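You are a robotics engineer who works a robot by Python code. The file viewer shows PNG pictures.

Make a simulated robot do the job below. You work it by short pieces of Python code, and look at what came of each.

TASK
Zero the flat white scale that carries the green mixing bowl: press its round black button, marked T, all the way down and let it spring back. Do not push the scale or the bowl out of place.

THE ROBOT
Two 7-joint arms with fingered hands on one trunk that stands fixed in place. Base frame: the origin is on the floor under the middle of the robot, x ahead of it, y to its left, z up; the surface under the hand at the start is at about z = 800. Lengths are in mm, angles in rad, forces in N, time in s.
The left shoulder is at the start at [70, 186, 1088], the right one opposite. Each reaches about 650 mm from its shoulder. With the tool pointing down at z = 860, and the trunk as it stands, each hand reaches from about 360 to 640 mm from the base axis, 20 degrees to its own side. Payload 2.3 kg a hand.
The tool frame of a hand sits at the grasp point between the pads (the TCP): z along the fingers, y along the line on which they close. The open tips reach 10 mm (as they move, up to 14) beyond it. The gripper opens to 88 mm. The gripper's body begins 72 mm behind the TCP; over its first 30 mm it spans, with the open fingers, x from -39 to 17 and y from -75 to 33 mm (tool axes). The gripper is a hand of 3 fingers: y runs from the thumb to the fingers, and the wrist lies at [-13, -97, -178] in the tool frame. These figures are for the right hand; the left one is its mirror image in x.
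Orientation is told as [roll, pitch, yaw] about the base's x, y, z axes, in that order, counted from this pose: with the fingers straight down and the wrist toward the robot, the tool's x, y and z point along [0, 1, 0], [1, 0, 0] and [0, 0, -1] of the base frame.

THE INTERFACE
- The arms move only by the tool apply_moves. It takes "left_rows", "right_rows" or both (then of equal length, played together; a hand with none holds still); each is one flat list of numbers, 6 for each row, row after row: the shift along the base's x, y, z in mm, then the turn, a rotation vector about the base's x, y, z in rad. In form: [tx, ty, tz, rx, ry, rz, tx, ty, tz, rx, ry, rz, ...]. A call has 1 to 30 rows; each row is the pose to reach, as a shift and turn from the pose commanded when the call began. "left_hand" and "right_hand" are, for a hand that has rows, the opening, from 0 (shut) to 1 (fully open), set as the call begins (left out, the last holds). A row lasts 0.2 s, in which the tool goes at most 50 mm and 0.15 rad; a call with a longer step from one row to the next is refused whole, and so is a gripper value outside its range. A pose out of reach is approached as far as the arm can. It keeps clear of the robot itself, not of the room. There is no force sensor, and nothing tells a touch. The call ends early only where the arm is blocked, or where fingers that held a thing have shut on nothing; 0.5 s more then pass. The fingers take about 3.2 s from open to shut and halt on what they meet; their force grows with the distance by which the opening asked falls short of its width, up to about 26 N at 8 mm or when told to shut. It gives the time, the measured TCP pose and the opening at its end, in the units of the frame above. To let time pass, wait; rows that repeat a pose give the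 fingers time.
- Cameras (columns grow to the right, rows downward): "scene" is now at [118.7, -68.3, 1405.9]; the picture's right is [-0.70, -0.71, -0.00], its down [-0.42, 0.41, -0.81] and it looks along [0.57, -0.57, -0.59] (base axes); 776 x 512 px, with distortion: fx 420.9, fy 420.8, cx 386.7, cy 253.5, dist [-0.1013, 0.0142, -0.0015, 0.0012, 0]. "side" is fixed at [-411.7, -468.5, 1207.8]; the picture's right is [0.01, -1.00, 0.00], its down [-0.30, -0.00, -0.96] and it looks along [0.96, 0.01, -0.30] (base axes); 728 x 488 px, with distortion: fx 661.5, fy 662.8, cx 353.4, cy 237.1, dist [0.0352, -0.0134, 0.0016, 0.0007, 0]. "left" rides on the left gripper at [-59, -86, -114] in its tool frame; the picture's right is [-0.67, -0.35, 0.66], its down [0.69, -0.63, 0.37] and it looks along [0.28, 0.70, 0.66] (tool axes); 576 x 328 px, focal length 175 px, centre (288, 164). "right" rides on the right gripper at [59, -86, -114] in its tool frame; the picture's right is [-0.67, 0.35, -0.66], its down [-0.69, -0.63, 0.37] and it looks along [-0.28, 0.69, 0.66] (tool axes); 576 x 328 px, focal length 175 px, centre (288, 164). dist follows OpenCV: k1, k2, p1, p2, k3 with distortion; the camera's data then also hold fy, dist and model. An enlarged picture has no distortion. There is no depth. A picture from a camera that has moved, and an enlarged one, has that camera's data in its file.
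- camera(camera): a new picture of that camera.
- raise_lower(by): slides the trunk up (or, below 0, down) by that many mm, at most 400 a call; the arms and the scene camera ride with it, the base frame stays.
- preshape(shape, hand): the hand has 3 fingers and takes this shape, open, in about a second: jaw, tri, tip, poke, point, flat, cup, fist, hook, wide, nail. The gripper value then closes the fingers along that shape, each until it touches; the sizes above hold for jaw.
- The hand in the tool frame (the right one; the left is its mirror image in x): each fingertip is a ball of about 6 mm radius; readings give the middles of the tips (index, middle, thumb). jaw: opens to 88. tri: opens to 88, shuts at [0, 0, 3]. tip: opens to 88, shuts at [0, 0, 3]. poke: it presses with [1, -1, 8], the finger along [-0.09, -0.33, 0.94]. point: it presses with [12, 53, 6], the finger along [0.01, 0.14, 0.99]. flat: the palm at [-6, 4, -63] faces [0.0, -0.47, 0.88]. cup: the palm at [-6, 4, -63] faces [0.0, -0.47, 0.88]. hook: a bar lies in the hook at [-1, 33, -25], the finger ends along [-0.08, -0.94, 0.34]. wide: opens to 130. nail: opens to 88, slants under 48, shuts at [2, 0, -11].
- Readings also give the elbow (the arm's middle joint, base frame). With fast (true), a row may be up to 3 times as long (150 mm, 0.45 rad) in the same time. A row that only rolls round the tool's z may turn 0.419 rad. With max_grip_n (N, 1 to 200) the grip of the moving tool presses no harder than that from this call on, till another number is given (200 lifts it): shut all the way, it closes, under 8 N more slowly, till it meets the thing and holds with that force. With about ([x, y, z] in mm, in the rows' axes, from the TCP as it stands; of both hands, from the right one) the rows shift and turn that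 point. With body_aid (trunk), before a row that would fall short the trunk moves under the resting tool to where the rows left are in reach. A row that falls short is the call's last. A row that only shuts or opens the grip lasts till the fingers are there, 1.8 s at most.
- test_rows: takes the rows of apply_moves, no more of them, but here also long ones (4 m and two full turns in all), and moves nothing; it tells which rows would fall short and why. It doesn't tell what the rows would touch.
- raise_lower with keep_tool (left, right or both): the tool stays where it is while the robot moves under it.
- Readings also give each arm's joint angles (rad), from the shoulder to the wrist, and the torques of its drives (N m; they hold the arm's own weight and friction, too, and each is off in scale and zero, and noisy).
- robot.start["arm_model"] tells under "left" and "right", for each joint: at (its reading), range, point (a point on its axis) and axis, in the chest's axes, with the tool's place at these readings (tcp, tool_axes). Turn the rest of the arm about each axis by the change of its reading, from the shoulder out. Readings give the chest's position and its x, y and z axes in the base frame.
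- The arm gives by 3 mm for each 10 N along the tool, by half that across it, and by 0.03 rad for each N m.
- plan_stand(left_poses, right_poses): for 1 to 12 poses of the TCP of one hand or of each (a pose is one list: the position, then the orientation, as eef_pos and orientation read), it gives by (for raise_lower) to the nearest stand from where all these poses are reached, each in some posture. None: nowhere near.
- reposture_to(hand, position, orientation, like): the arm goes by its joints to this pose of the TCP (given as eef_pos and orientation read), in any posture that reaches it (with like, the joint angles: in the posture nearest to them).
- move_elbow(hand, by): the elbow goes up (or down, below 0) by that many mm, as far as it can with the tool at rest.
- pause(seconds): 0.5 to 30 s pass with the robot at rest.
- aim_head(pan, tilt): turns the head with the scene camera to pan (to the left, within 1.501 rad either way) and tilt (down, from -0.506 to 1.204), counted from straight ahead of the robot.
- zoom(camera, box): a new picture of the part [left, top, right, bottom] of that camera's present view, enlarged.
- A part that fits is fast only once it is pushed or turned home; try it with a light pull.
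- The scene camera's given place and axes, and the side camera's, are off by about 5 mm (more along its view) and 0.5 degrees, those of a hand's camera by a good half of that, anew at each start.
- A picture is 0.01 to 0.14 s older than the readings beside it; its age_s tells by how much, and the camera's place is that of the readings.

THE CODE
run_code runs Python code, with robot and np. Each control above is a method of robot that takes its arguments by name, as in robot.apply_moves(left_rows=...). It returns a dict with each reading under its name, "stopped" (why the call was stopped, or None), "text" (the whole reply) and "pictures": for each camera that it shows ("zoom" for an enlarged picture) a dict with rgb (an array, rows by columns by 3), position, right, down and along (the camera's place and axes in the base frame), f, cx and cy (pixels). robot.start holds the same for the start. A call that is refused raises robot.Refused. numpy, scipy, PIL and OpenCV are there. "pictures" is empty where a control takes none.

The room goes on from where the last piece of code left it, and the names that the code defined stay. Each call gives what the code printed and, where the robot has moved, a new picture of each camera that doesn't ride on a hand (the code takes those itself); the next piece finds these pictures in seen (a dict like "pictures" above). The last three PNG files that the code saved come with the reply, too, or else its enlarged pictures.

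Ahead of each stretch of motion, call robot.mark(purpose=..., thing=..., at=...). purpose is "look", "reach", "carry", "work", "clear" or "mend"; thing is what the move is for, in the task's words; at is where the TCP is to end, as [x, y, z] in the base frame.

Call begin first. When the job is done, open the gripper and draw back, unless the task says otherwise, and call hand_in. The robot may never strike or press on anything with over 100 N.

Request:
begin()

```text
The code runs in /workdir/runs/start0.
t: 0.0
left_eef_pos: [372.6, -72.4, 1028.9]
left_orientation: [0.001, 0.002, 0.0]
left_grip_width: 87.5
left_shape: jaw
left_fingertips: [[-5.1, 48.8, 1.6], [9.1, 49.3, 3.1], [-0.5, -49.9, 1.1]]
left_joint angles: [2.276, -0.042, 1.401, 1.621, 1.62, 1.395, -1.487]
left_joint torques: [4.04, 1.82, 1.42, -1.09, -0.28, 0.01, 0.03]
left_elbow: [246.0, 156.8, 1233.6]
right_eef_pos: [159.6, -457.0, 1079.4]
right_orientation: [0.004, 0.001, -0.002]
right_grip_width: 87.7
right_shape: jaw
right_fingertips: [[5.0, 49.6, 1.8], [-9.2, 50.2, 2.6], [0.1, -50.4, 0.8]]
right_joint angles: [2.665, 0.319, -1.948, 1.691, -2.023, 1.724, 1.012]
right_joint torques: [1.16, -3.82, -0.92, -1.79, 0.29, 0.17, 0.05]
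right_elbow: [161.2, -279.1, 1279.8]
trunk travel left (down, up): [-646.0, 194.0]
chest position: [4.1, -4.0, 1087.9]
chest axes: [[1.0, -0.0004, -0.0031], [0.0004, 1.0, 0.0032], [0.0031, -0.0032, 1.0]]
head pan, tilt: [-0.782, 0.623]
at 0 s; pictures: scene, side
```

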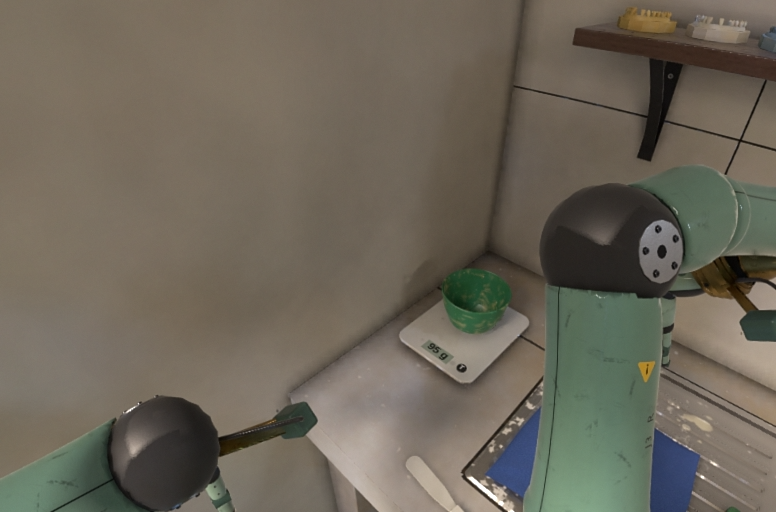

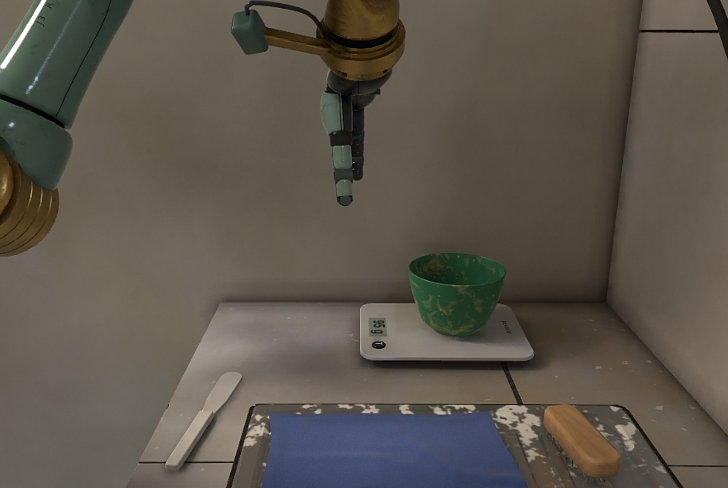

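```python
from PIL import Image
import cv2
print(robot.start.keys())
print({k:{a:b for a,b in v.items() if a!='rgb'} for k,v in robot.start['pictures'].items()})
z1=robot.zoom(camera='scene',box=[390,260,540,390])['pictures']['zoom']
z2=robot.zoom(camera='side',box=[345,240,545,380])['pictures']['zoom']
for n,z in (('z1',z1),('z2',z2)):
    Image.fromarray(z['rgb']).save(n+'.png'); print({a:b for a,b in z.items() if a!='rgb'}, z['rgb'].shape)
print(robot.start['arm_model'])
```

```text
dict_keys(['stopped', 'text', 't', 'left_eef_pos', 'left_orientation', 'left_grip_width', 'left_shape', 'left_fingertips', 'left_joint angles', 'left_joint torques', 'left_elbow', 'right_eef_pos', 'right_orientation', 'right_grip_width', 'right_shape', 'right_fingertips', 'right_joint angles', 'right_joint torques', 'right_elbow', 'trunk travel left (down, up)', 'chest position', 'chest axes', 'head pan, tilt', 'pictures', 'arm_model'])
{'scene': {'position': array([ 118.7,  -68.3, 1405.9]), 'right': array([-7.047e-01, -7.095e-01, -1.000e-04]), 'down': array([-0.4168,  0.414 , -0.8093]), 'along': array([ 0.5742, -0.5702, -0.5875]), 'f': 420.9, 'cx': 386.7, 'cy': 253.5, 'fy': 420.8, 'dist': array([-0.1013,  0.0142, -0.0015,  0.0012,  0.    ]), 'model': 'radial', 'age_s': 0.017}, 'right': {'position': array([  74.4, -398.2, 1192.7]), 'right': array([ 0.3507, -0.6712,  0.6531]), 'down': array([-0.6307, -0.6848, -0.3652]), 'along': array([ 0.6923, -0.2838, -0.6635]), 'f': 175.0, 'cx': 288.0, 'cy': 164.0, 'age_s': 0.02}, 'left': {'position': array([ 286.8, -130.8, 1141.1]), 'right': array([-0.3511, -0.6683, -0.6558]), 'down': array([-0.6294,  0.687 , -0.3632]), 'along': array([ 0.6933,  0.2853, -0.6619]), 'f': 175.0, 'cx': 288.0, 'cy': 164.0, 'age_s': 0.044}, 'side': {'position': array([-411.7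, -468.5, 1207.8]), 'right': array([ 0.0063, -1.    ,  0.    ]), 'down': array([-0.296 , -0.0019, -0.9552]), 'along': array([ 0.9552,  0.0061, -0.296 ]), 'f': 661.5, 'cx': 353.4, 'cy': 237.1, 'fy': 662.8, 'dist': array([ 0.0352, -0.0134,  0.0016,  0.0007,  0.    ]), 'model': 'radial', 'age_s': 0.017}}
{'position': array([ 118.7,  -68.3, 1405.9]), 'right': array([-7.047e-01, -7.095e-01, -1.000e-04]), 'down': array([-0.4168,  0.414 , -0.8093]), 'along': array([ 0.5742, -0.5702, -0.5875]), 'f': 1615.4, 'cx': 80.2, 'cy': -25.0, 'age_s': 0.017} (513, 776, 3)
{'position': array([-411.7, -468.5, 1207.8]), 'right': array([ 0.0063, -1.    ,  0.    ]), 'down': array([-0.296 , -0.0019, -0.9552]), 'along': array([ 0.9552,  0.0061, -0.296 ]), 'f': 2302.3, 'cx': 46.3, 'cy': -9.8, 'age_s': 0.017} (485, 728, 3)
{'left': {'at': [2.27521, -0.04154, 1.40098, 1.62106, 1.61897, 1.39452, -1.4872], 'range': [[-1.15192, 2.96706], [-0.40143, 2.56563], [-2.56563, 2.56563], [0.03491, 2.51327], [-2.86234, 2.86234], [-2.00713, 2.00713], [-3.00197, 3.00197]], 'point': [[66.6, 135.7, -0.5], [66.6, 189.4, -0.7], [118.7, 186.7, 43.9], [242.1, 157.7, 144.4], [262.4, 89.3, 146.7], [268.3, -51.8, 120.3], [301.6, -52.0, 76.5]], 'axis': [[0.0, -1.0, 0.0032], [-0.6499, 0.0024, 0.76], [-0.7593, 0.0395, -0.6495], [0.6459, 0.1665, -0.745], [-0.0405, 0.982, 0.1843], [0.7926, -0.0807, 0.6044], [-0.6061, 0.0043, 0.7954]], 'slides': [False, False, False, False, False, False, False], 'tcp': [366.1, -65.4, -57.0], 'tool_axes': [[0.0004, 1.0, -0.0051], [1.0, -0.0004, 0.0054], [0.0054, -0.0051, -1.0]]}, 'right': {'at': [2.66459, 0.31992, -1.94691, 1.6921, -2.02249, 1.72404, 1.01264], 'range': [[-1.15192, 2.96706], [-0.40143, 2.56563], [-2.56563, 2.56563], [0.03491, 2.51327], [-2.86234, 2.86234], [-2.00713, 2.00713], [-3.00197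, 3.00197]], 'point': [[66.6, -128.7, 0.3], [66.6, -182.5, 0.5], [96.3, -203.9, 58.6], [155.1, -274.1, 191.9], [129.3, -340.4, 198.1], [56.1, -460.9, 170.6], [89.4, -461.1, 126.8]], 'axis': [[0.0, -1.0, 0.0032], [0.8898, -0.0015, -0.4563], [0.4331, -0.3119, 0.8457], [0.7749, -0.3504, -0.5261], [-0.5094, -0.8389, -0.1915], [0.6749, -0.5276, 0.5159], [0.6053, -0.004, -0.796]], 'slides': [False, False, False, False, False, False, False], 'tcp': [153.8, -449.1, -6.9], 'tool_axes': [[0.0006, 1.0, -0.0046], [1.0, -0.0005, 0.0044], [0.0044, -0.0046, -1.0]]}}
at 0 s; pictures: z1.png, z2.png
```

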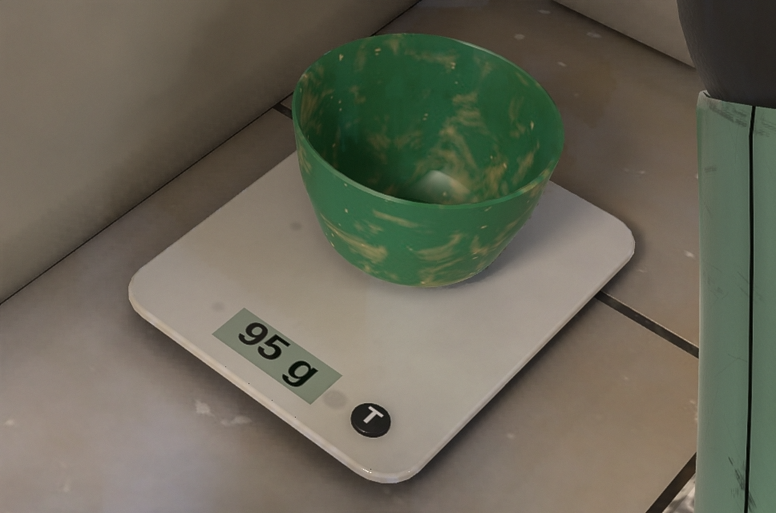

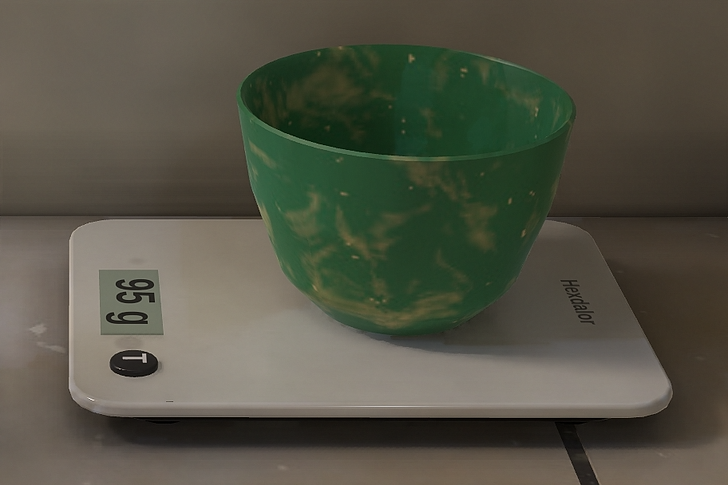

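```python
def ray(p,u,v):
    if 'dist' in p and p['dist'] is not None:
        K=np.array([[p['f'],0,p['cx']],[0,p.get('fy',p['f']),p['cy']],[0,0,1]])
        x,y=cv2.undistortPoints(np.array([[[u,v]]],float),K,np.array(p['dist'],float))[0,0]
    else: x,y=(u-p['cx'])/p['f'],(v-p['cy'])/p['f']
    d=x*np.array(p['right'])+y*np.array(p['down'])+np.array(p['along'])
    return np.array(p['position'],float),d/np.linalg.norm(d)
def tri(rs):
    A=np.zeros((3,3));b=np.zeros(3)
    for o,d in rs:
        M=np.eye(3)-np.outer(d,d);A+=M;b+=M@o
    x=np.linalg.solve(A,b)
    return x,[np.linalg.norm(np.cross(x-o,d)) for o,d in rs]
def onz(r,z):
    o,d=r;return o+d*(z-o[2])/d[2]
def proj(p,X):
    q=np.array(X)-p['position'];z=q@p['along']
    return np.array([p['cx']+p['f']*(q@p['right'])/z,p['cy']+p['f']*(q@p['down'])/z])
print(tri([ray(z1,371,418),ray(z2,133.5,360.5)]))
print('display corners',tri([ray(z1,311,404),ray(z2,100,335)]),tri([ray(z1,342,375),ray(z2,163,335)]),tri([ray(z1,244,308),ray(z2,158,270)]),tri([ray(z1,212,335),ray(z2,99,270)]))
a=robot.zoom(camera='scene',box=[440,350,485,385])['pictures']['zoom']
b=robot.zoom(camera='side',box=[355,325,405,365])['pictures']['zoom']
Image.fromarray(np.vstack([a['rgb'][:,:728],b['rgb']])).save('ab.png')
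r=robot.camera(camera='right')['pictures']['right'];l=robot.camera(camera='left')['pictures']['left']
Image.fromarray(np.vstack([r['rgb'],l['rgb']])).resize((1152,1312)).save('h.png')
```

```text
(array([ 360.54870885, -493.38195   ,  822.65801257]), [np.float64(3.413638701337695), np.float64(3.4136387013376535)])
display corners (array([ 385.00875654, -481.41678421,  821.22873745]), [np.float64(3.3682586277943454), np.float64(3.3682586277943254)]) (array([ 385.71829413, -505.28102244,  820.75747517]), [np.float64(3.5858822497129617), np.float64(3.585882249712917)]) (array([ 444.74933257, -505.3090571 ,  820.67461011]), [np.float64(4.234233004603906), np.float64(4.234233004604004)]) (array([ 444.25042232, -481.39280482,  820.90065203]), [np.float64(4.195097502452907), np.float64(4.195097502452724)])
at 0 s; pictures: ab.png, h.png
```

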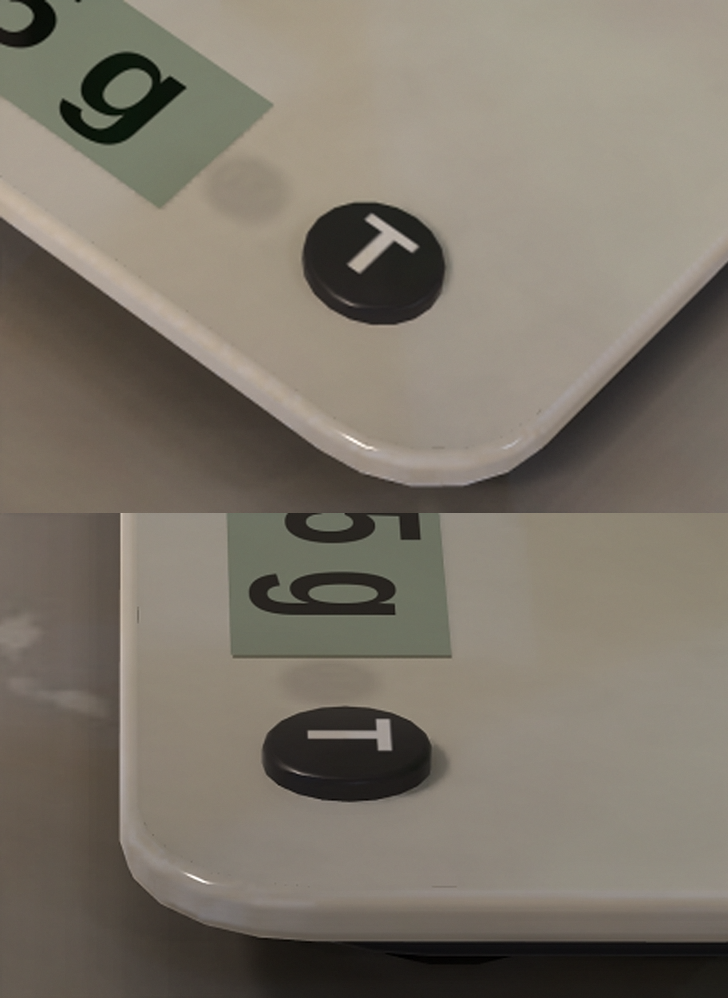

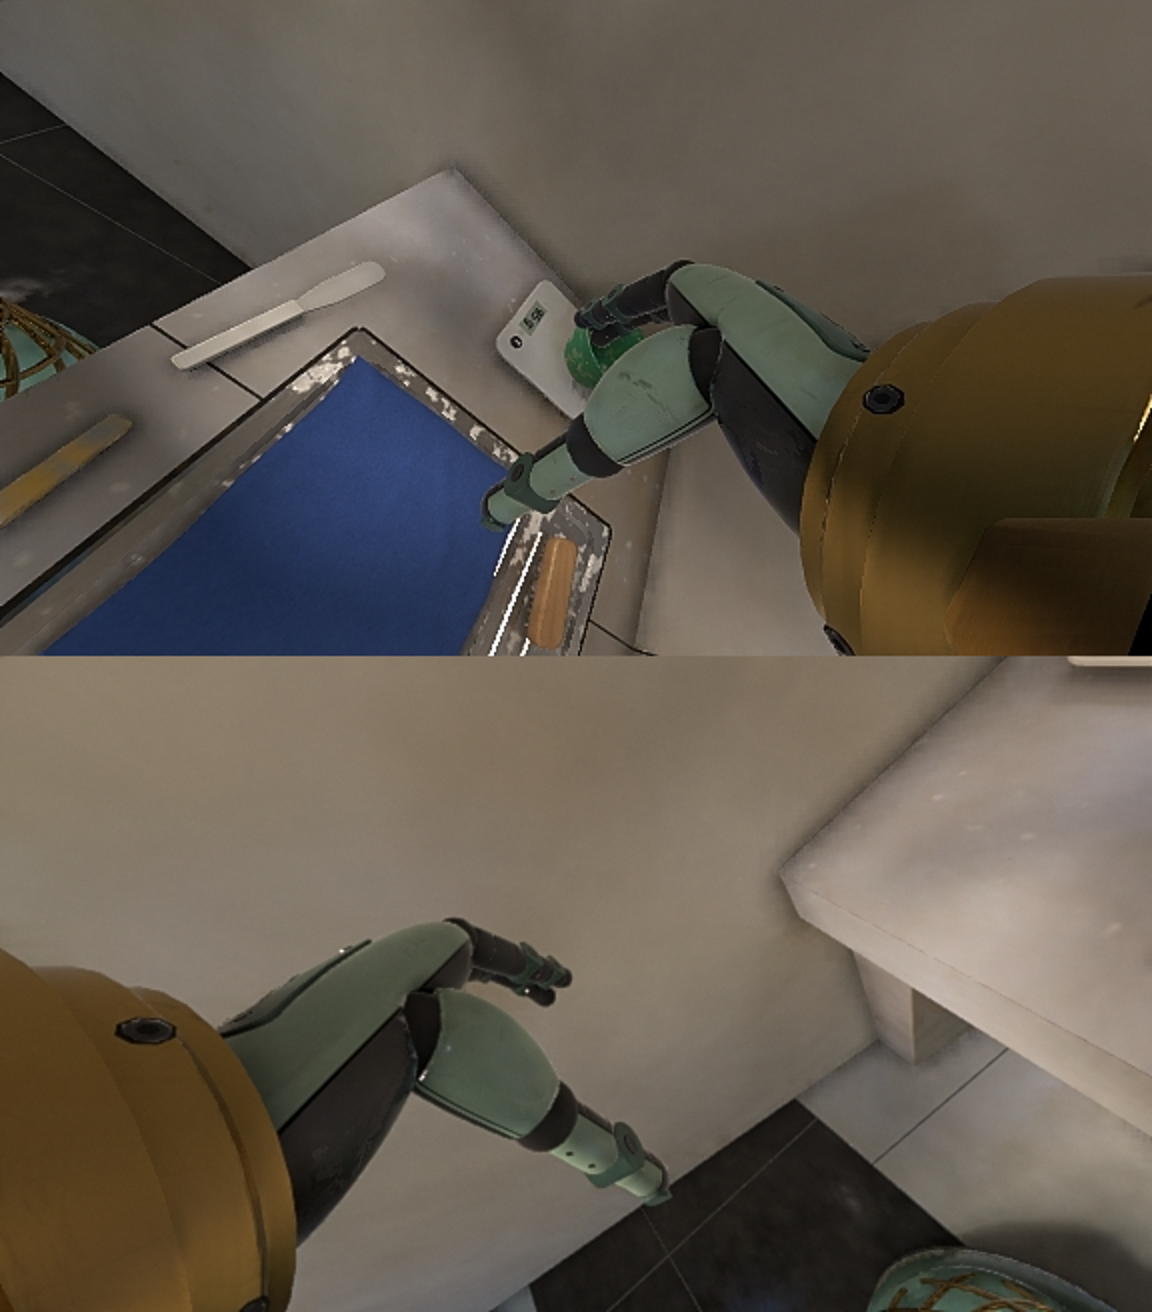

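```python
c=robot.zoom(camera='right',box=[230,140,310,190])['pictures']['zoom']
Image.fromarray(c['rgb']).save('c.png');print({k:v for k,v in c.items() if k!='rgb'},c['rgb'].shape)
print(tri([ray(a,374,256),ray(b,347,746-513)]))
print(proj(c,[360.5,-493.4,823]))
# bowl rim
for zz in (890,900,910):
    print(zz,[onz(ray(z1,*p),zz).round() for p in [(293,105),(564,140),(400,34),(450,207)]],[onz(ray(z2,*p),zz).round() for p in [(238,98),(576,105),(390,44),(420,160)]])
from scipy.spatial.transform import Rotation as R
p0=np.array(robot.start['right_eef_pos'])
for yaw in (0,-0.3,-0.6,-0.9):
    rows=[]
    for z in (880,825):
        rows+=list(np.array([361,-494,z])-p0)+[0,0,yaw]
    print(yaw,robot.test_rows(right_rows=[float(x) for x in rows])['text'])
```

```text
{'position': array([  74.4, -398.2, 1192.7]), 'right': array([ 0.3507, -0.6712,  0.6531]), 'down': array([-0.6307, -0.6848, -0.3652]), 'along': array([ 0.6923, -0.2838, -0.6635]), 'f': 1147.8, 'cx': 406.1, 'cy': 157.4, 'age_s': 0.02} (328, 576, 3)
(array([ 360.72545433, -493.50869323,  822.21116111]), [np.float64(3.391001198021092), np.float64(3.39100119802119)])
[217.67749918 205.62746019]
890 [array([ 473., -567.,  890.]), array([ 365., -638.,  890.]), array([ 469., -650.,  890.]), array([ 377., -562.,  890.])] [array([ 467., -541.,  890.]), array([ 459., -676.,  890.]), array([ 536., -611.,  890.]), array([ 399., -604.,  890.])]
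900 [array([ 466., -557.,  900.]), array([ 361., -627.,  900.]), array([ 463., -639.,  900.]), array([ 372., -552.,  900.])] [array([ 439., -538.,  900.]), array([ 432., -669.,  900.]), array([ 506., -607.,  900.]), array([ 373., -600.,  900.])]
910 [array([ 459., -547.,  910.]), array([ 356., -616.,  910.]), array([ 456., -627.,  910.]), array([ 367., -543.,  910.])] [array([ 412., -536.,  910.]), array([ 405., -663.,  910.]), array([ 476., -602.,  910.]), array([ 348., -596.,  910.])]
0 every row is in reach
right fingertips at the last pose, as now bent (base frame): [[410.0, -487.0, 822.0], [411.0, -501.0, 821.0], [311.0, -492.0, 823.0]]
-0.3 every row is in reach
right fingertips at the last pose, as now bent (base frame): [[409.0, -501.0, 822.0], [406.0, -515.0, 821.0], [313.0, -477.0, 823.0]]
-0.6 every row is in reach
right fingertips at the last pose, as now bent (base frame): [[404.0, -515.0, 822.0], [397.0, -527.0, 821.0], [320.0, -463.0, 823.0]]
-0.9 every row is in reach
right fingertips at the last pose, as now bent (base frame): [[395.0, -527.0, 822.0], [385.0, -536.0, 821.0], [330.0, -453.0, 823.0]]
at 0 s; pictures: scene, side, c.png
```

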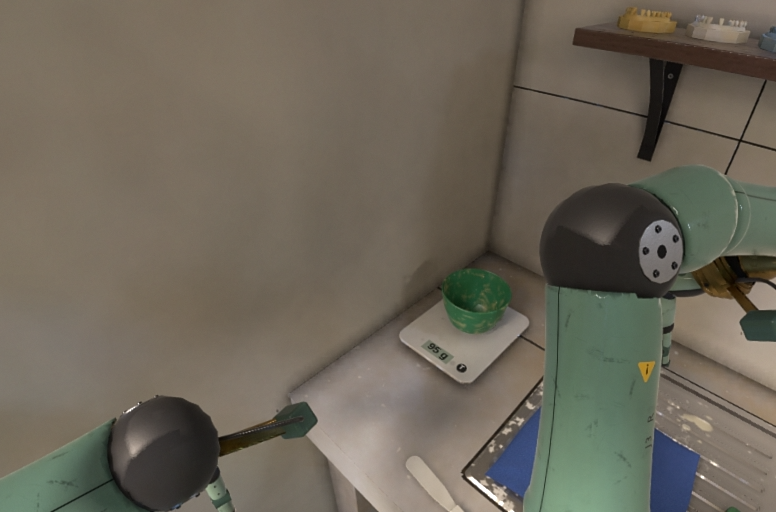

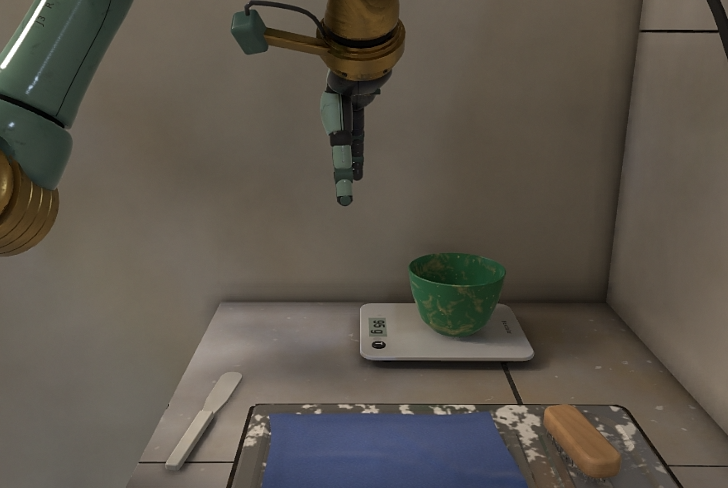

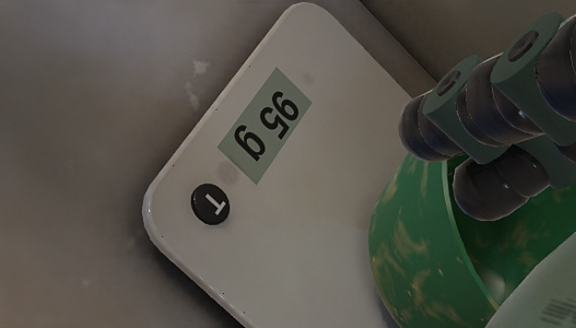

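```python
print(tri([ray(a,374,256),ray(b,347,746-513),ray(c,211.5,204)]))
robot.mark(purpose='reach',thing='round black T button of the white scale',at=[360,-492,865])
s=robot.preshape(shape='poke',hand='right');print(s['text'])
h=robot.zoom(camera='side',box=[220,0,500,220])['pictures']['zoom']
Image.fromarray(h['rgb']).save('h1.png')
r=robot.camera(camera='right')['pictures']['right']
Image.fromarray(r['rgb']).resize((1152,656)).save('h2.png')
```

```text
(array([ 360.19015997, -492.5860804 ,  822.34132728]), [np.float64(2.6597631334834486), np.float64(4.1594388481994695), np.float64(1.546641096024778)])
t: 1.6
left_eef_pos: [372.5, -72.2, 1028.9]
left_orientation: [0.001, 0.002, 0.0]
left_grip_width: 87.5
left_shape: jaw
left_fingertips: [[-5.1, 48.8, 1.6], [9.1, 49.3, 3.1], [-0.5, -49.9, 1.1]]
left_joint angles: [2.276, -0.042, 1.401, 1.62, 1.62, 1.396, -1.489]
left_joint torques: [3.96, 1.71, 1.47, -1.09, -0.27, 0.03, 0.06]
left_elbow: [242.8, 152.9, 1232.2]
right_eef_pos: [159.5, -456.8, 1079.1]
right_orientation: [0.006, 0.001, 0.0]
right_grip_width: 0.1
right_shape: poke
right_fingertips: [[0.6, 5.0, 4.3], [-7.8, -3.2, -38.1], [10.1, 1.1, -31.2]]
right_joint angles: [2.665, 0.321, -1.948, 1.693, -2.023, 1.724, 1.012]
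right_joint torques: [1.02, -3.9, -0.93, -1.83, 0.29, 0.1, 0.06]
right_elbow: [161.2, -279.1, 1279.8]
trunk travel left (down, up): [-646.0, 194.0]
chest position: [4.1, -4.0, 1087.9]
chest axes: [[1.0, 0.0, -0.0031], [0.0, 1.0, 0.0032], [0.0031, -0.0032, 1.0]]
head pan, tilt: [-0.782, 0.623]
at 2 s; pictures: scene, side, h1.png, h2.png
```

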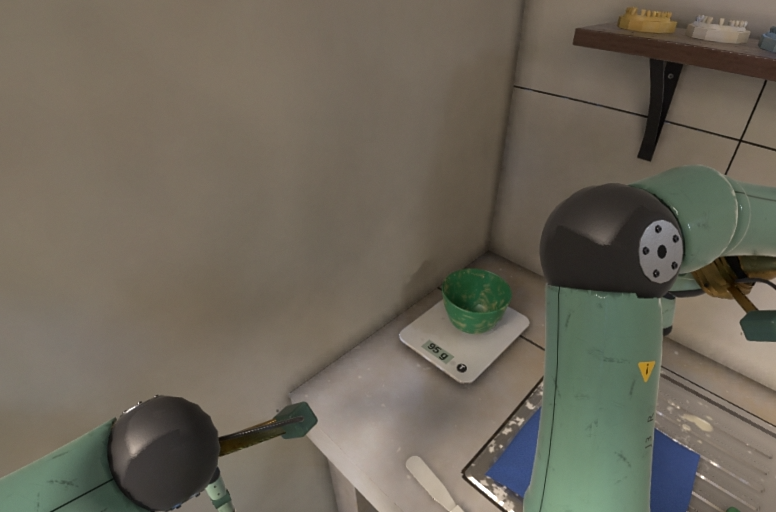

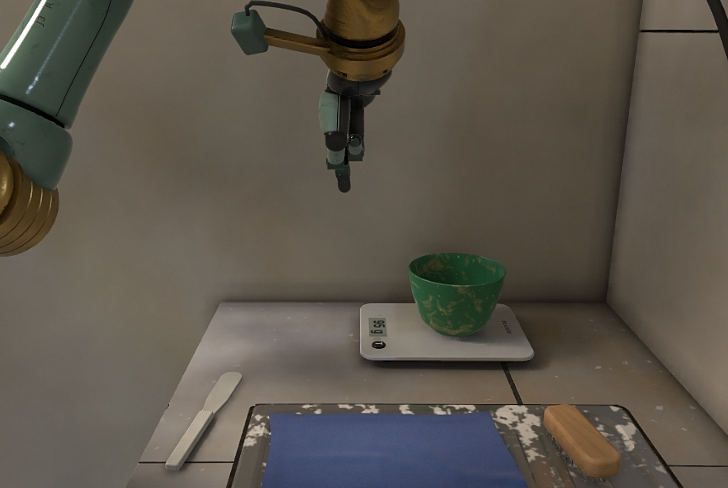

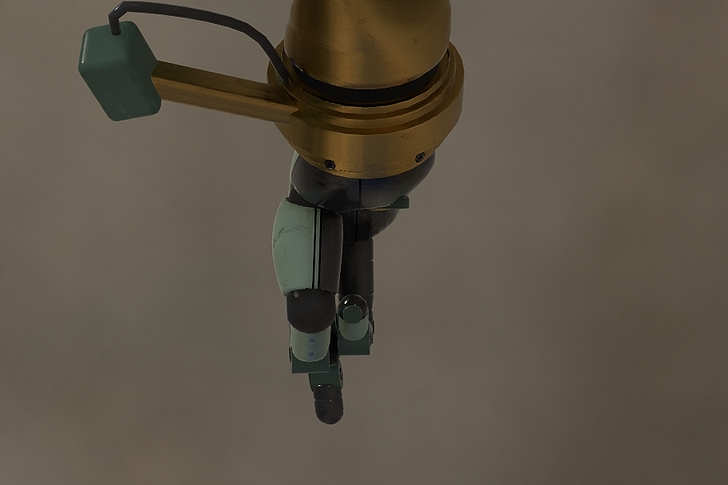

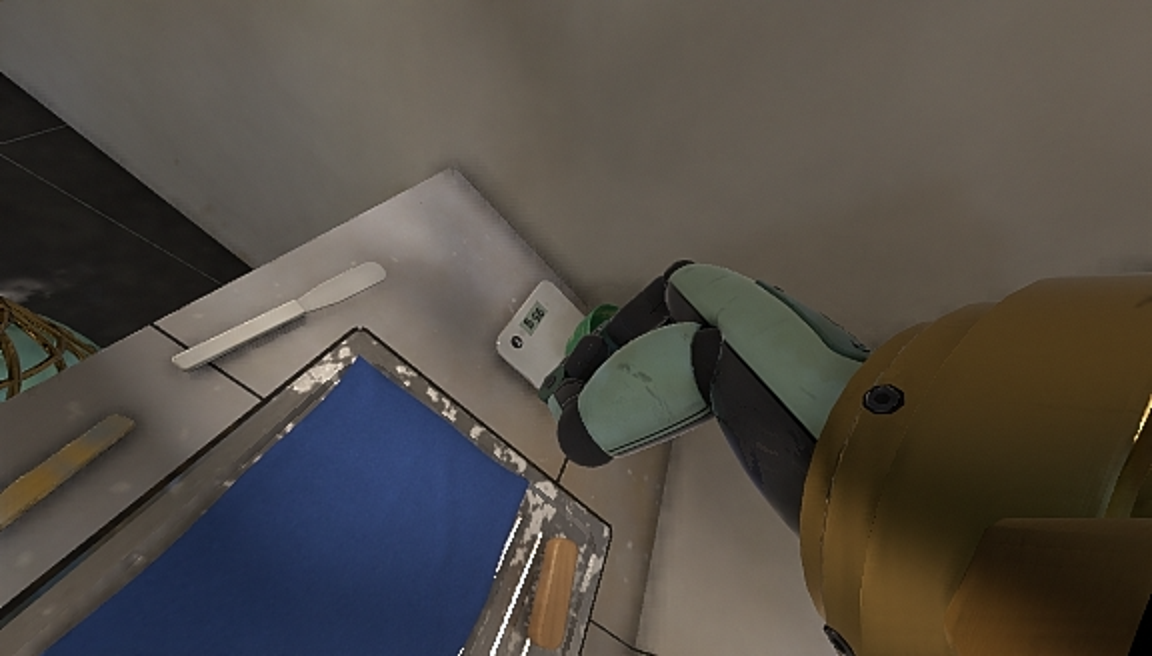

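```python
R0=np.array([[0,1,0],[1,0,0],[0,0,-1]],float).T
def Rt(o): return R.from_euler('xyz',o).as_matrix()@R0
def tipc(s): return np.array(s['right_eef_pos'])+Rt(s['right_orientation'])@np.array(s['right_fingertips'][0])
B=np.array([360.2,-492.3,822.5])
rv=np.array([0,-0.25,0])
Rg=R.from_rotvec(rv).as_matrix()@R0
goal=B+[0,0,6+25]-Rg@np.array([0.8,3,3.5])
p0=np.array(s['right_eef_pos']);d=goal-p0
N=13;rows=[]
c1=np.array([d[0]*.6,d[1]*.6,d[2]*.2]);c2=np.array([d[0],d[1],d[2]*.6])
for i in range(1,N+1):
    u=i/N;t=0.7*(3*u*u-2*u**3)+0.3*u
    p=3*(1-t)**2*t*c1+3*(1-t)*t*t*c2+t**3*d
    rows+=list(p)+list(rv*min(1,t/0.9))
rows=[float(x) for x in rows]
print(goal,np.linalg.norm(np.diff(np.vstack([np.zeros(6),np.reshape(rows,(-1,6))])[:,:3],axis=0),axis=1).round())
t=robot.test_rows(right_rows=rows)['text'];print(t)
if 'every row is in reach' in t:
    robot.mark(purpose='reach',thing='round black T button of the white scale',at=[float(x) for x in goal])
    s=robot.apply_moves(right_rows=rows);print(s['text']);print(tipc(s))
    a2=robot.zoom(camera='scene',box=[415,320,515,390])['pictures']['zoom']
    b2=robot.zoom(camera='side',box=[330,295,430,365])['pictures']['zoom']
    c2=robot.zoom(camera='right',box=[220,170,340,250])['pictures']['zoom']
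    for n,z in (('a2',a2),('b2',b2),('c2',c2)):
        Image.fromarray(z['rgb']).save(n+'.png');print(n,proj(z,B),proj(z,tipc(s)))
```

```text
[ 356.42734888 -493.1         856.1489816 ] [13. 21. 27. 31. 33. 34. 33. 31. 28. 24. 20. 15.  9.]
every row is in reach
right fingertips at the last pose, as now bent (base frame): [[362.0, -490.0, 852.0], [344.0, -499.0, 891.0], [350.0, -481.0, 885.0]]
t: 5.3
left_eef_pos: [372.6, -72.4, 1028.9]
left_orientation: [0.001, 0.002, 0.0]
left_grip_width: 87.5
left_shape: jaw
left_fingertips: [[-5.1, 48.8, 1.6], [9.1, 49.3, 3.1], [-0.5, -49.9, 1.1]]
left_joint angles: [2.278, -0.04, 1.403, 1.627, 1.621, 1.396, -1.485]
left_joint torques: [4.08, 1.59, 1.47, -1.13, -0.26, 0.01, 0.06]
left_elbow: [244.3, 154.8, 1234.1]
right_eef_pos: [356.0, -489.3, 856.2]
right_orientation: [0.001, -0.246, 0.002]
right_grip_width: 0.1
right_shape: poke
right_fingertips: [[1.5, 1.0, 2.7], [-6.5, -2.5, -39.8], [5.1, -2.1, -33.7]]
right_joint angles: [2.046, 0.679, -0.93, 1.491, -1.255, 1.197, 0.805]
right_joint torques: [3.23, -2.14, -0.96, -1.56, 0.22, 0.27, 0.11]
right_elbow: [228.0, -342.2, 1153.8]
right joints allow a turn about the tool's z of: [2.967, -0.873]
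trunk travel left (down, up): [-646.0, 194.0]
chest position: [4.3, -4.6, 1087.7]
chest axes: [[1.0, 0.0, -0.0042], [0.0, 1.0, 0.0037], [0.0042, -0.0037, 1.0]]
head pan, tilt: [-0.782, 0.623]
[ 357.62404113 -487.79404966  853.82626793]
a2 [366.11468496 334.604449  ] [377.62726714 265.50328493]
b2 [334.04028551 353.90201719] [311.38556743 204.35743677]
c2 [202.81276544 160.36755815] [278.26035383  99.14078358]
at 5 s; pictures: scene, side, a2.png, b2.png, c2.png
```

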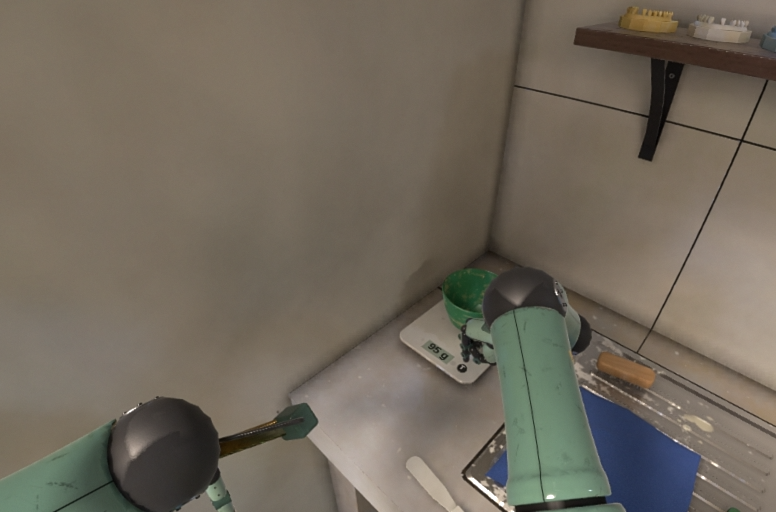

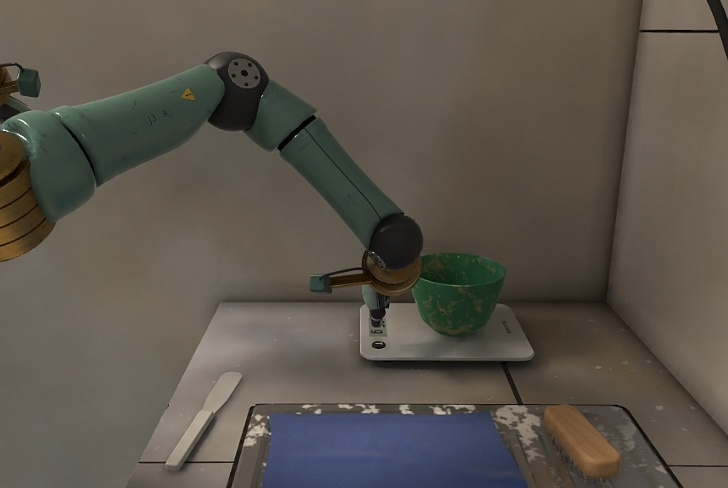

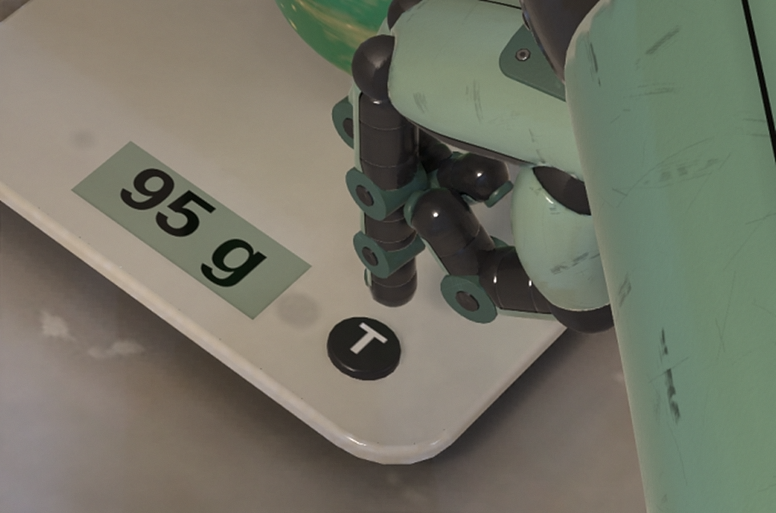

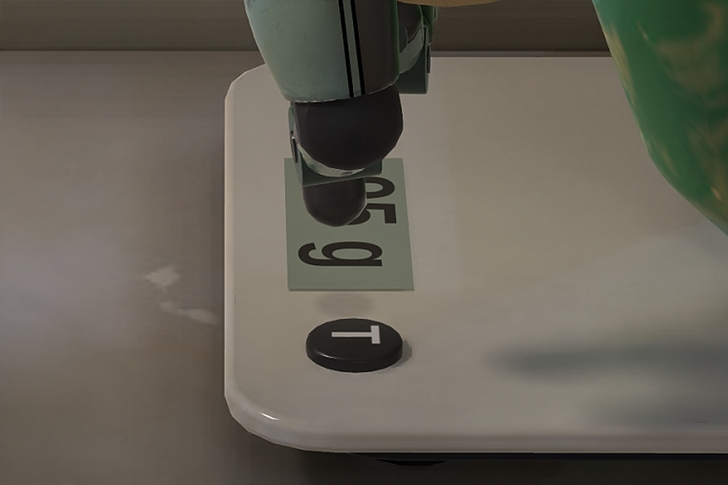

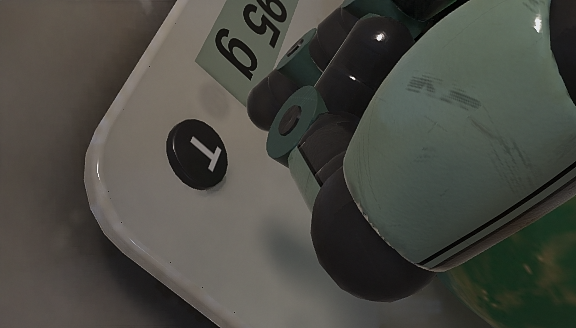

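```python
T,e=tri([ray(a2,393,284),ray(b2,335,196)]);Bm,e2=tri([ray(a2,364,345),ray(b2,354.5,341)])
print(T,e,Bm,e2,Bm-T,tipc(s)+Bm-T)
print(tri([ray(c2,199,153),ray(c,211.5,204)]))
for z in (820,822,824):print(onz(ray(c2,199,153),z))
print(tri([ray(c2,199,153),ray(c,211.5,204),ray(a2,364-15.4,345-18.5),ray(b2,354.5-23.6,341+8.4)]))
```

```text
[ 353.33883726 -489.41736234  854.73498235] [np.float64(3.5264467473053163), np.float64(3.526446747305186)] [ 360.65964954 -493.5820691   822.25996702] [np.float64(3.423959728587179), np.float64(3.4239597285870524)] [  7.32081227  -4.16470676 -32.47501533] [ 364.94485341 -491.95875641  821.35125259]
(array([ 359.2865187 , -490.37420558,  823.58242374]), [np.float64(0.7925604031204205), np.float64(0.7925604031205182)])
[ 363.5263031  -491.76608342  820.        ]
[ 361.64989129 -490.82862581  822.        ]
[ 359.77347948 -489.89116821  824.        ]
(array([ 363.53502712, -491.79288369,  820.64764853]), [np.float64(0.48279588720579697), np.float64(2.229600881597652), np.float64(1.8106922896581457), np.float64(1.0039672986870094)])
at 5 s; pictures: none, as the robot has not moved
```

```python
s_h=s
pts=[(4,-2.6,-8),(6,-3.8,-16),(6,-3.8,-22),(6,-3.8,-26),(6,-3.8,-29),(6,-3.8,-31)]
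rows=[float(x) for p in pts for x in list(p)+[0,0,0]]
robot.mark(purpose='work',thing='round black T button of the white scale',at=[float(x) for x in np.array(s['right_eef_pos'])+pts[-1]])
s=robot.apply_moves(right_rows=rows)
def show(s):
    print({k:v for k,v in s.items() if k.startswith('right') or k in('t','stopped')});print(tipc(s))
    o=[robot.zoom(camera='scene',box=[415,320,515,390])['pictures']['zoom'],robot.zoom(camera='side',box=[330,295,430,365])['pictures']['zoom'],robot.zoom(camera='right',box=[230,155,320,225])['pictures']['zoom']]
    for n,z in zip('abc',o): Image.fromarray(z['rgb']).save(n+'3.png')
    return o
o3=show(s)
```

```text
{'stopped': None, 't': 7.0, 'right_eef_pos': [362.0, -494.5, 826.6], 'right_orientation': [0.001, -0.248, 0.0], 'right_grip_width': 0.1, 'right_shape': 'poke', 'right_fingertips': [[1.5, 1.0, 2.7], [-6.5, -2.5, -39.8], [5.1, -2.1, -33.7]], 'right_joint angles': [1.916, 0.745, -0.808, 1.372, -1.225, 1.157, 0.798], 'right_joint torques': [1.9, -1.12, -0.43, -0.83, -0.26, -0.08, 0.04], 'right_elbow': [221.8, -354.9, 1124.0], "right joints allow a turn about the tool's z of": [2.793, -0.698]}
[ 363.63179399 -492.99730075  824.22952677]
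at 7 s; pictures: scene, side, a3.png, b3.png, c3.png
```

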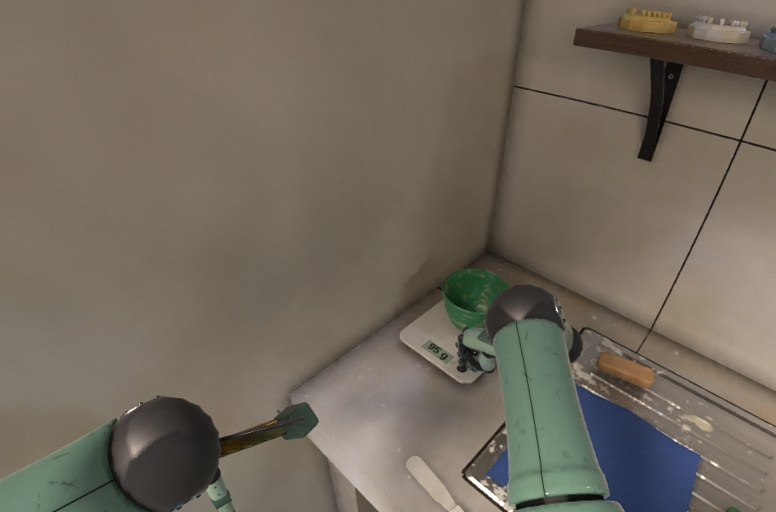

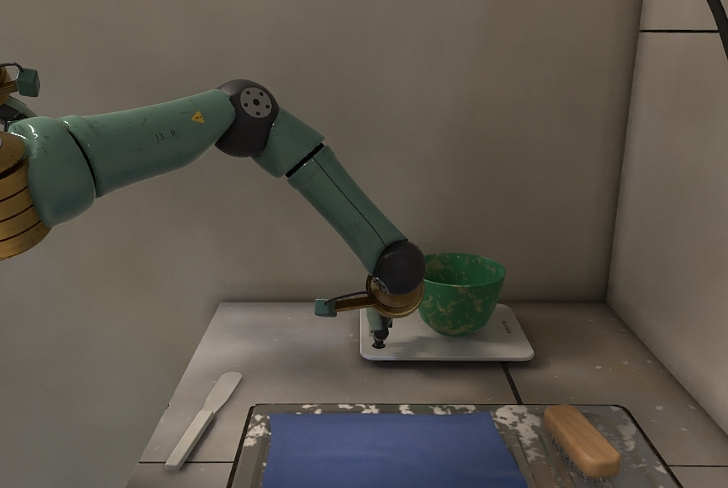

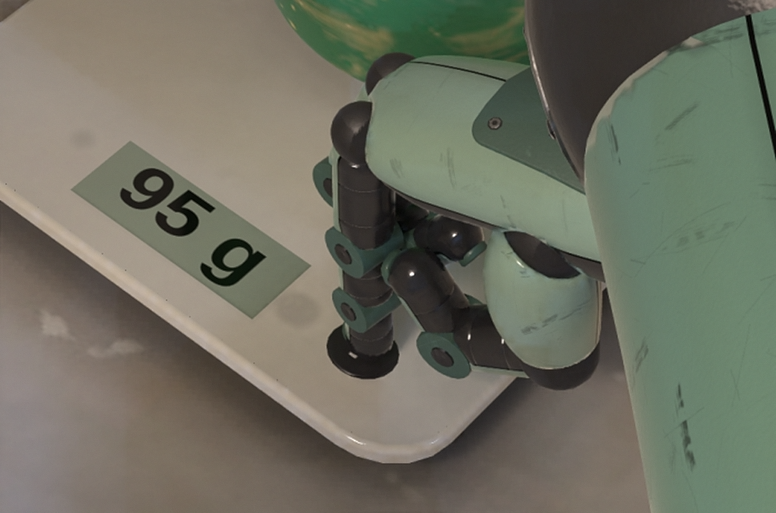

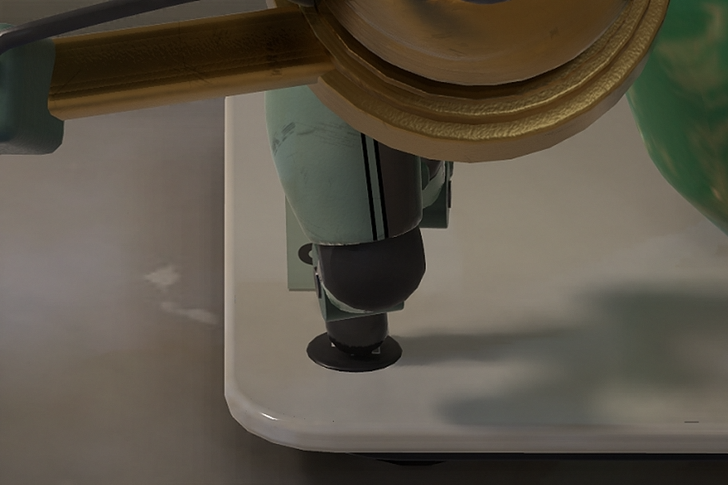

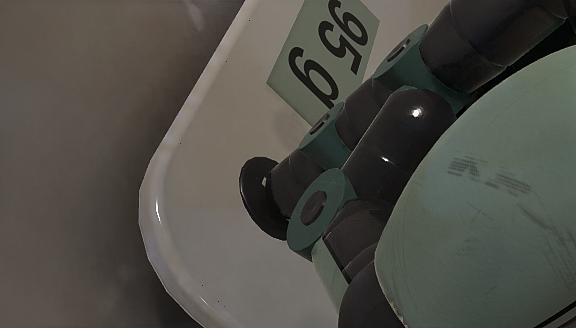

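```python
robot.mark(purpose='work',thing='round black T button of the white scale',at=[362,-494.5,825])
s=robot.apply_moves(right_rows=[0,0,-1.5,0,0,0])
o4=show(s)
```

```text
{'stopped': None, 't': 7.6, 'right_eef_pos': [361.8, -493.7, 826.7], 'right_orientation': [0.003, -0.251, 0.0], 'right_grip_width': 0.1, 'right_shape': 'poke', 'right_fingertips': [[1.5, 1.0, 2.7], [-6.5, -2.5, -39.8], [5.1, -2.1, -33.7]], 'right_joint angles': [1.909, 0.752, -0.801, 1.361, -1.223, 1.159, 0.798], 'right_joint torques': [0.67, -0.77, -0.09, 0.04, -0.86, -0.47, 0.01], 'right_elbow': [225.7, -353.6, 1122.4], "right joints allow a turn about the tool's z of": [2.793, -0.698]}
[ 363.43815026 -492.19190676  824.33734926]
at 8 s; pictures: scene, side, a3.png, b3.png, c3.png
```

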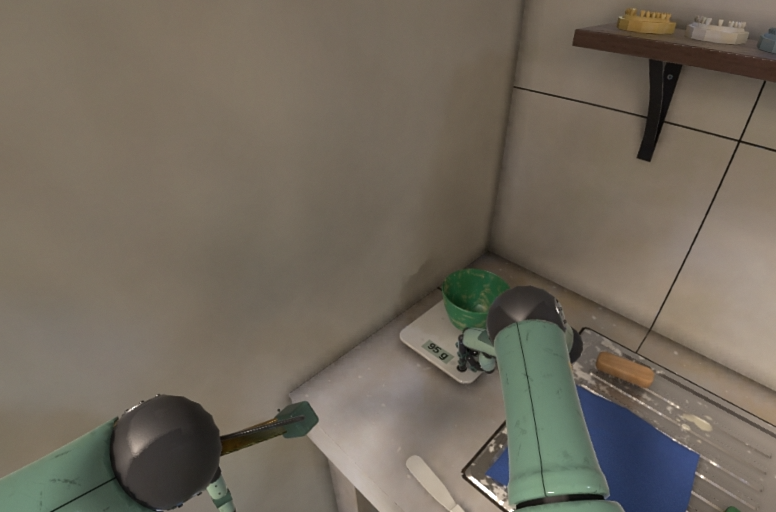

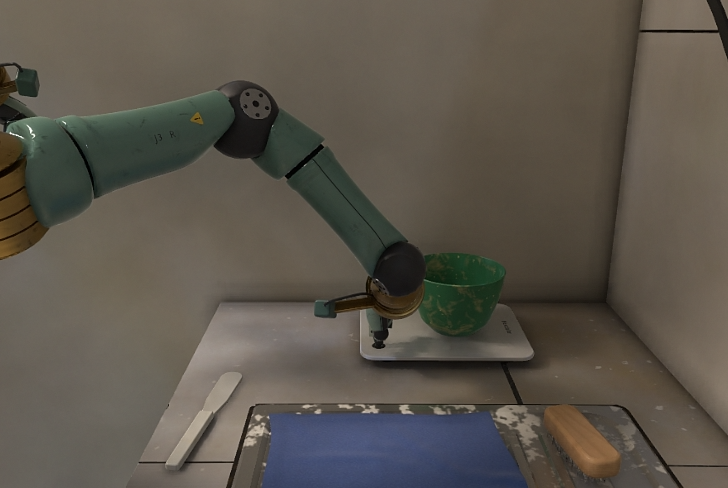

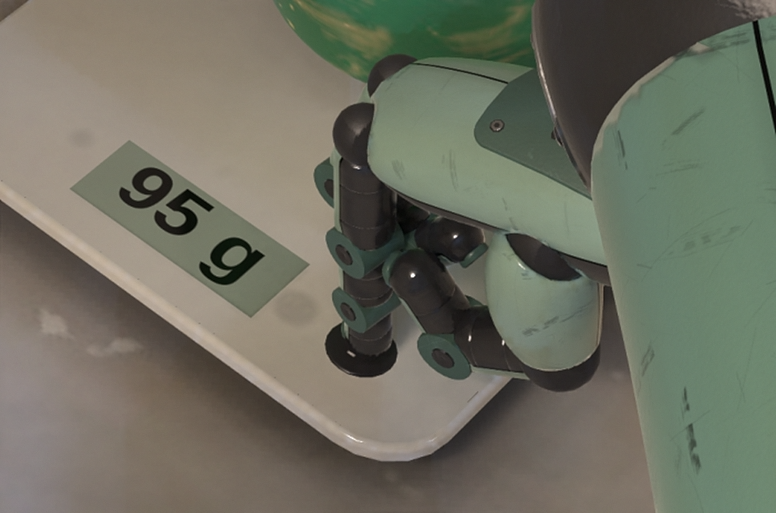

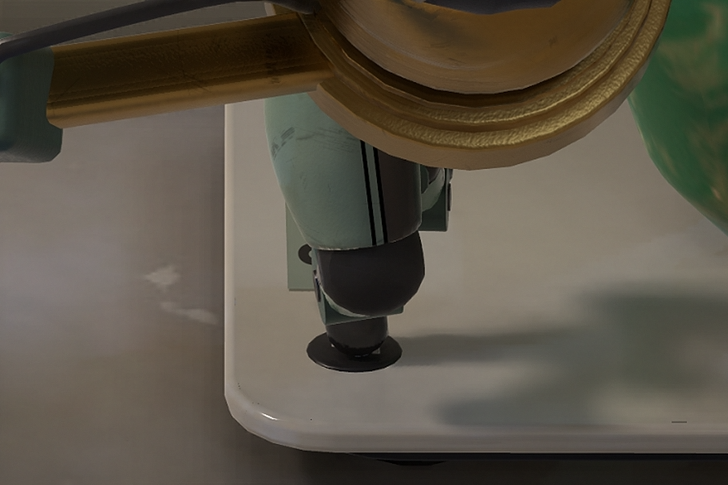

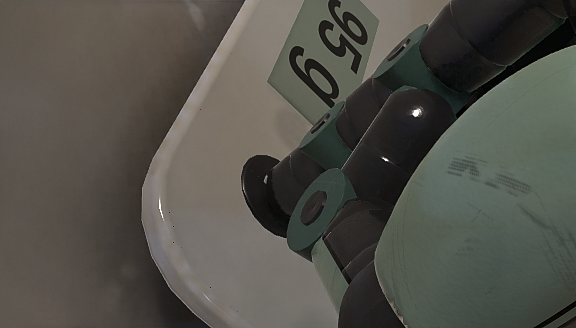

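```python
pts=[(0,0,6),(0,0,18),(-4,2,38),(-15,6,62),(-33,13,86),(-52,20,106),(-65,24,119),(-70,25,124)]
rows=[float(x) for p in pts for x in list(p)+[0,0,0]]
robot.mark(purpose='clear',thing='round black T button of the white scale',at=[292,-469,948])
s=robot.apply_moves(right_rows=rows);print(s['text'])
e1=robot.zoom(camera='scene',box=[390,260,540,390])['pictures']['zoom']
e2=robot.zoom(camera='side',box=[345,240,545,380])['pictures']['zoom']
Image.fromarray(e1['rgb']).save('e1.png');Image.fromarray(np.vstack([z2['rgb'],e2['rgb']])).save('e2.png')
```

```text
t: 9.7
left_eef_pos: [372.6, -72.4, 1027.8]
left_orientation: [0.002, 0.002, -0.002]
left_grip_width: 87.5
left_shape: jaw
left_fingertips: [[-5.1, 48.8, 1.6], [9.1, 49.3, 3.1], [-0.5, -49.9, 1.1]]
left_joint angles: [2.276, -0.042, 1.401, 1.621, 1.621, 1.396, -1.487]
left_joint torques: [4.32, 2.15, 1.54, -0.82, -0.29, 0.0, 0.1]
left_elbow: [246.0, 154.8, 1234.2]
right_eef_pos: [292.4, -469.0, 947.5]
right_orientation: [0.005, -0.246, 0.0]
right_grip_width: 0.1
right_shape: poke
right_fingertips: [[1.5, -1.8, 2.2], [-6.5, -2.5, -39.8], [5.8, -2.6, -34.9]]
right_joint angles: [2.365, 0.49, -1.351, 1.84, -1.436, 1.431, 0.791]
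right_joint torques: [2.23, -3.03, -0.9, -1.58, 0.26, 0.24, 0.1]
right_elbow: [206.8, -311.7, 1218.3]
right joints allow a turn about the tool's z of: [4.014, -4.887]
trunk travel left (down, up): [-646.0, 194.0]
chest position: [3.9, -3.2, 1088.7]
chest axes: [[1.0, 0.0, -0.0038], [0.0, 1.0, 0.0035], [0.0038, -0.0035, 1.0]]
head pan, tilt: [-0.782, 0.623]
at 10 s; pictures: scene, side, e1.png, e2.png
```

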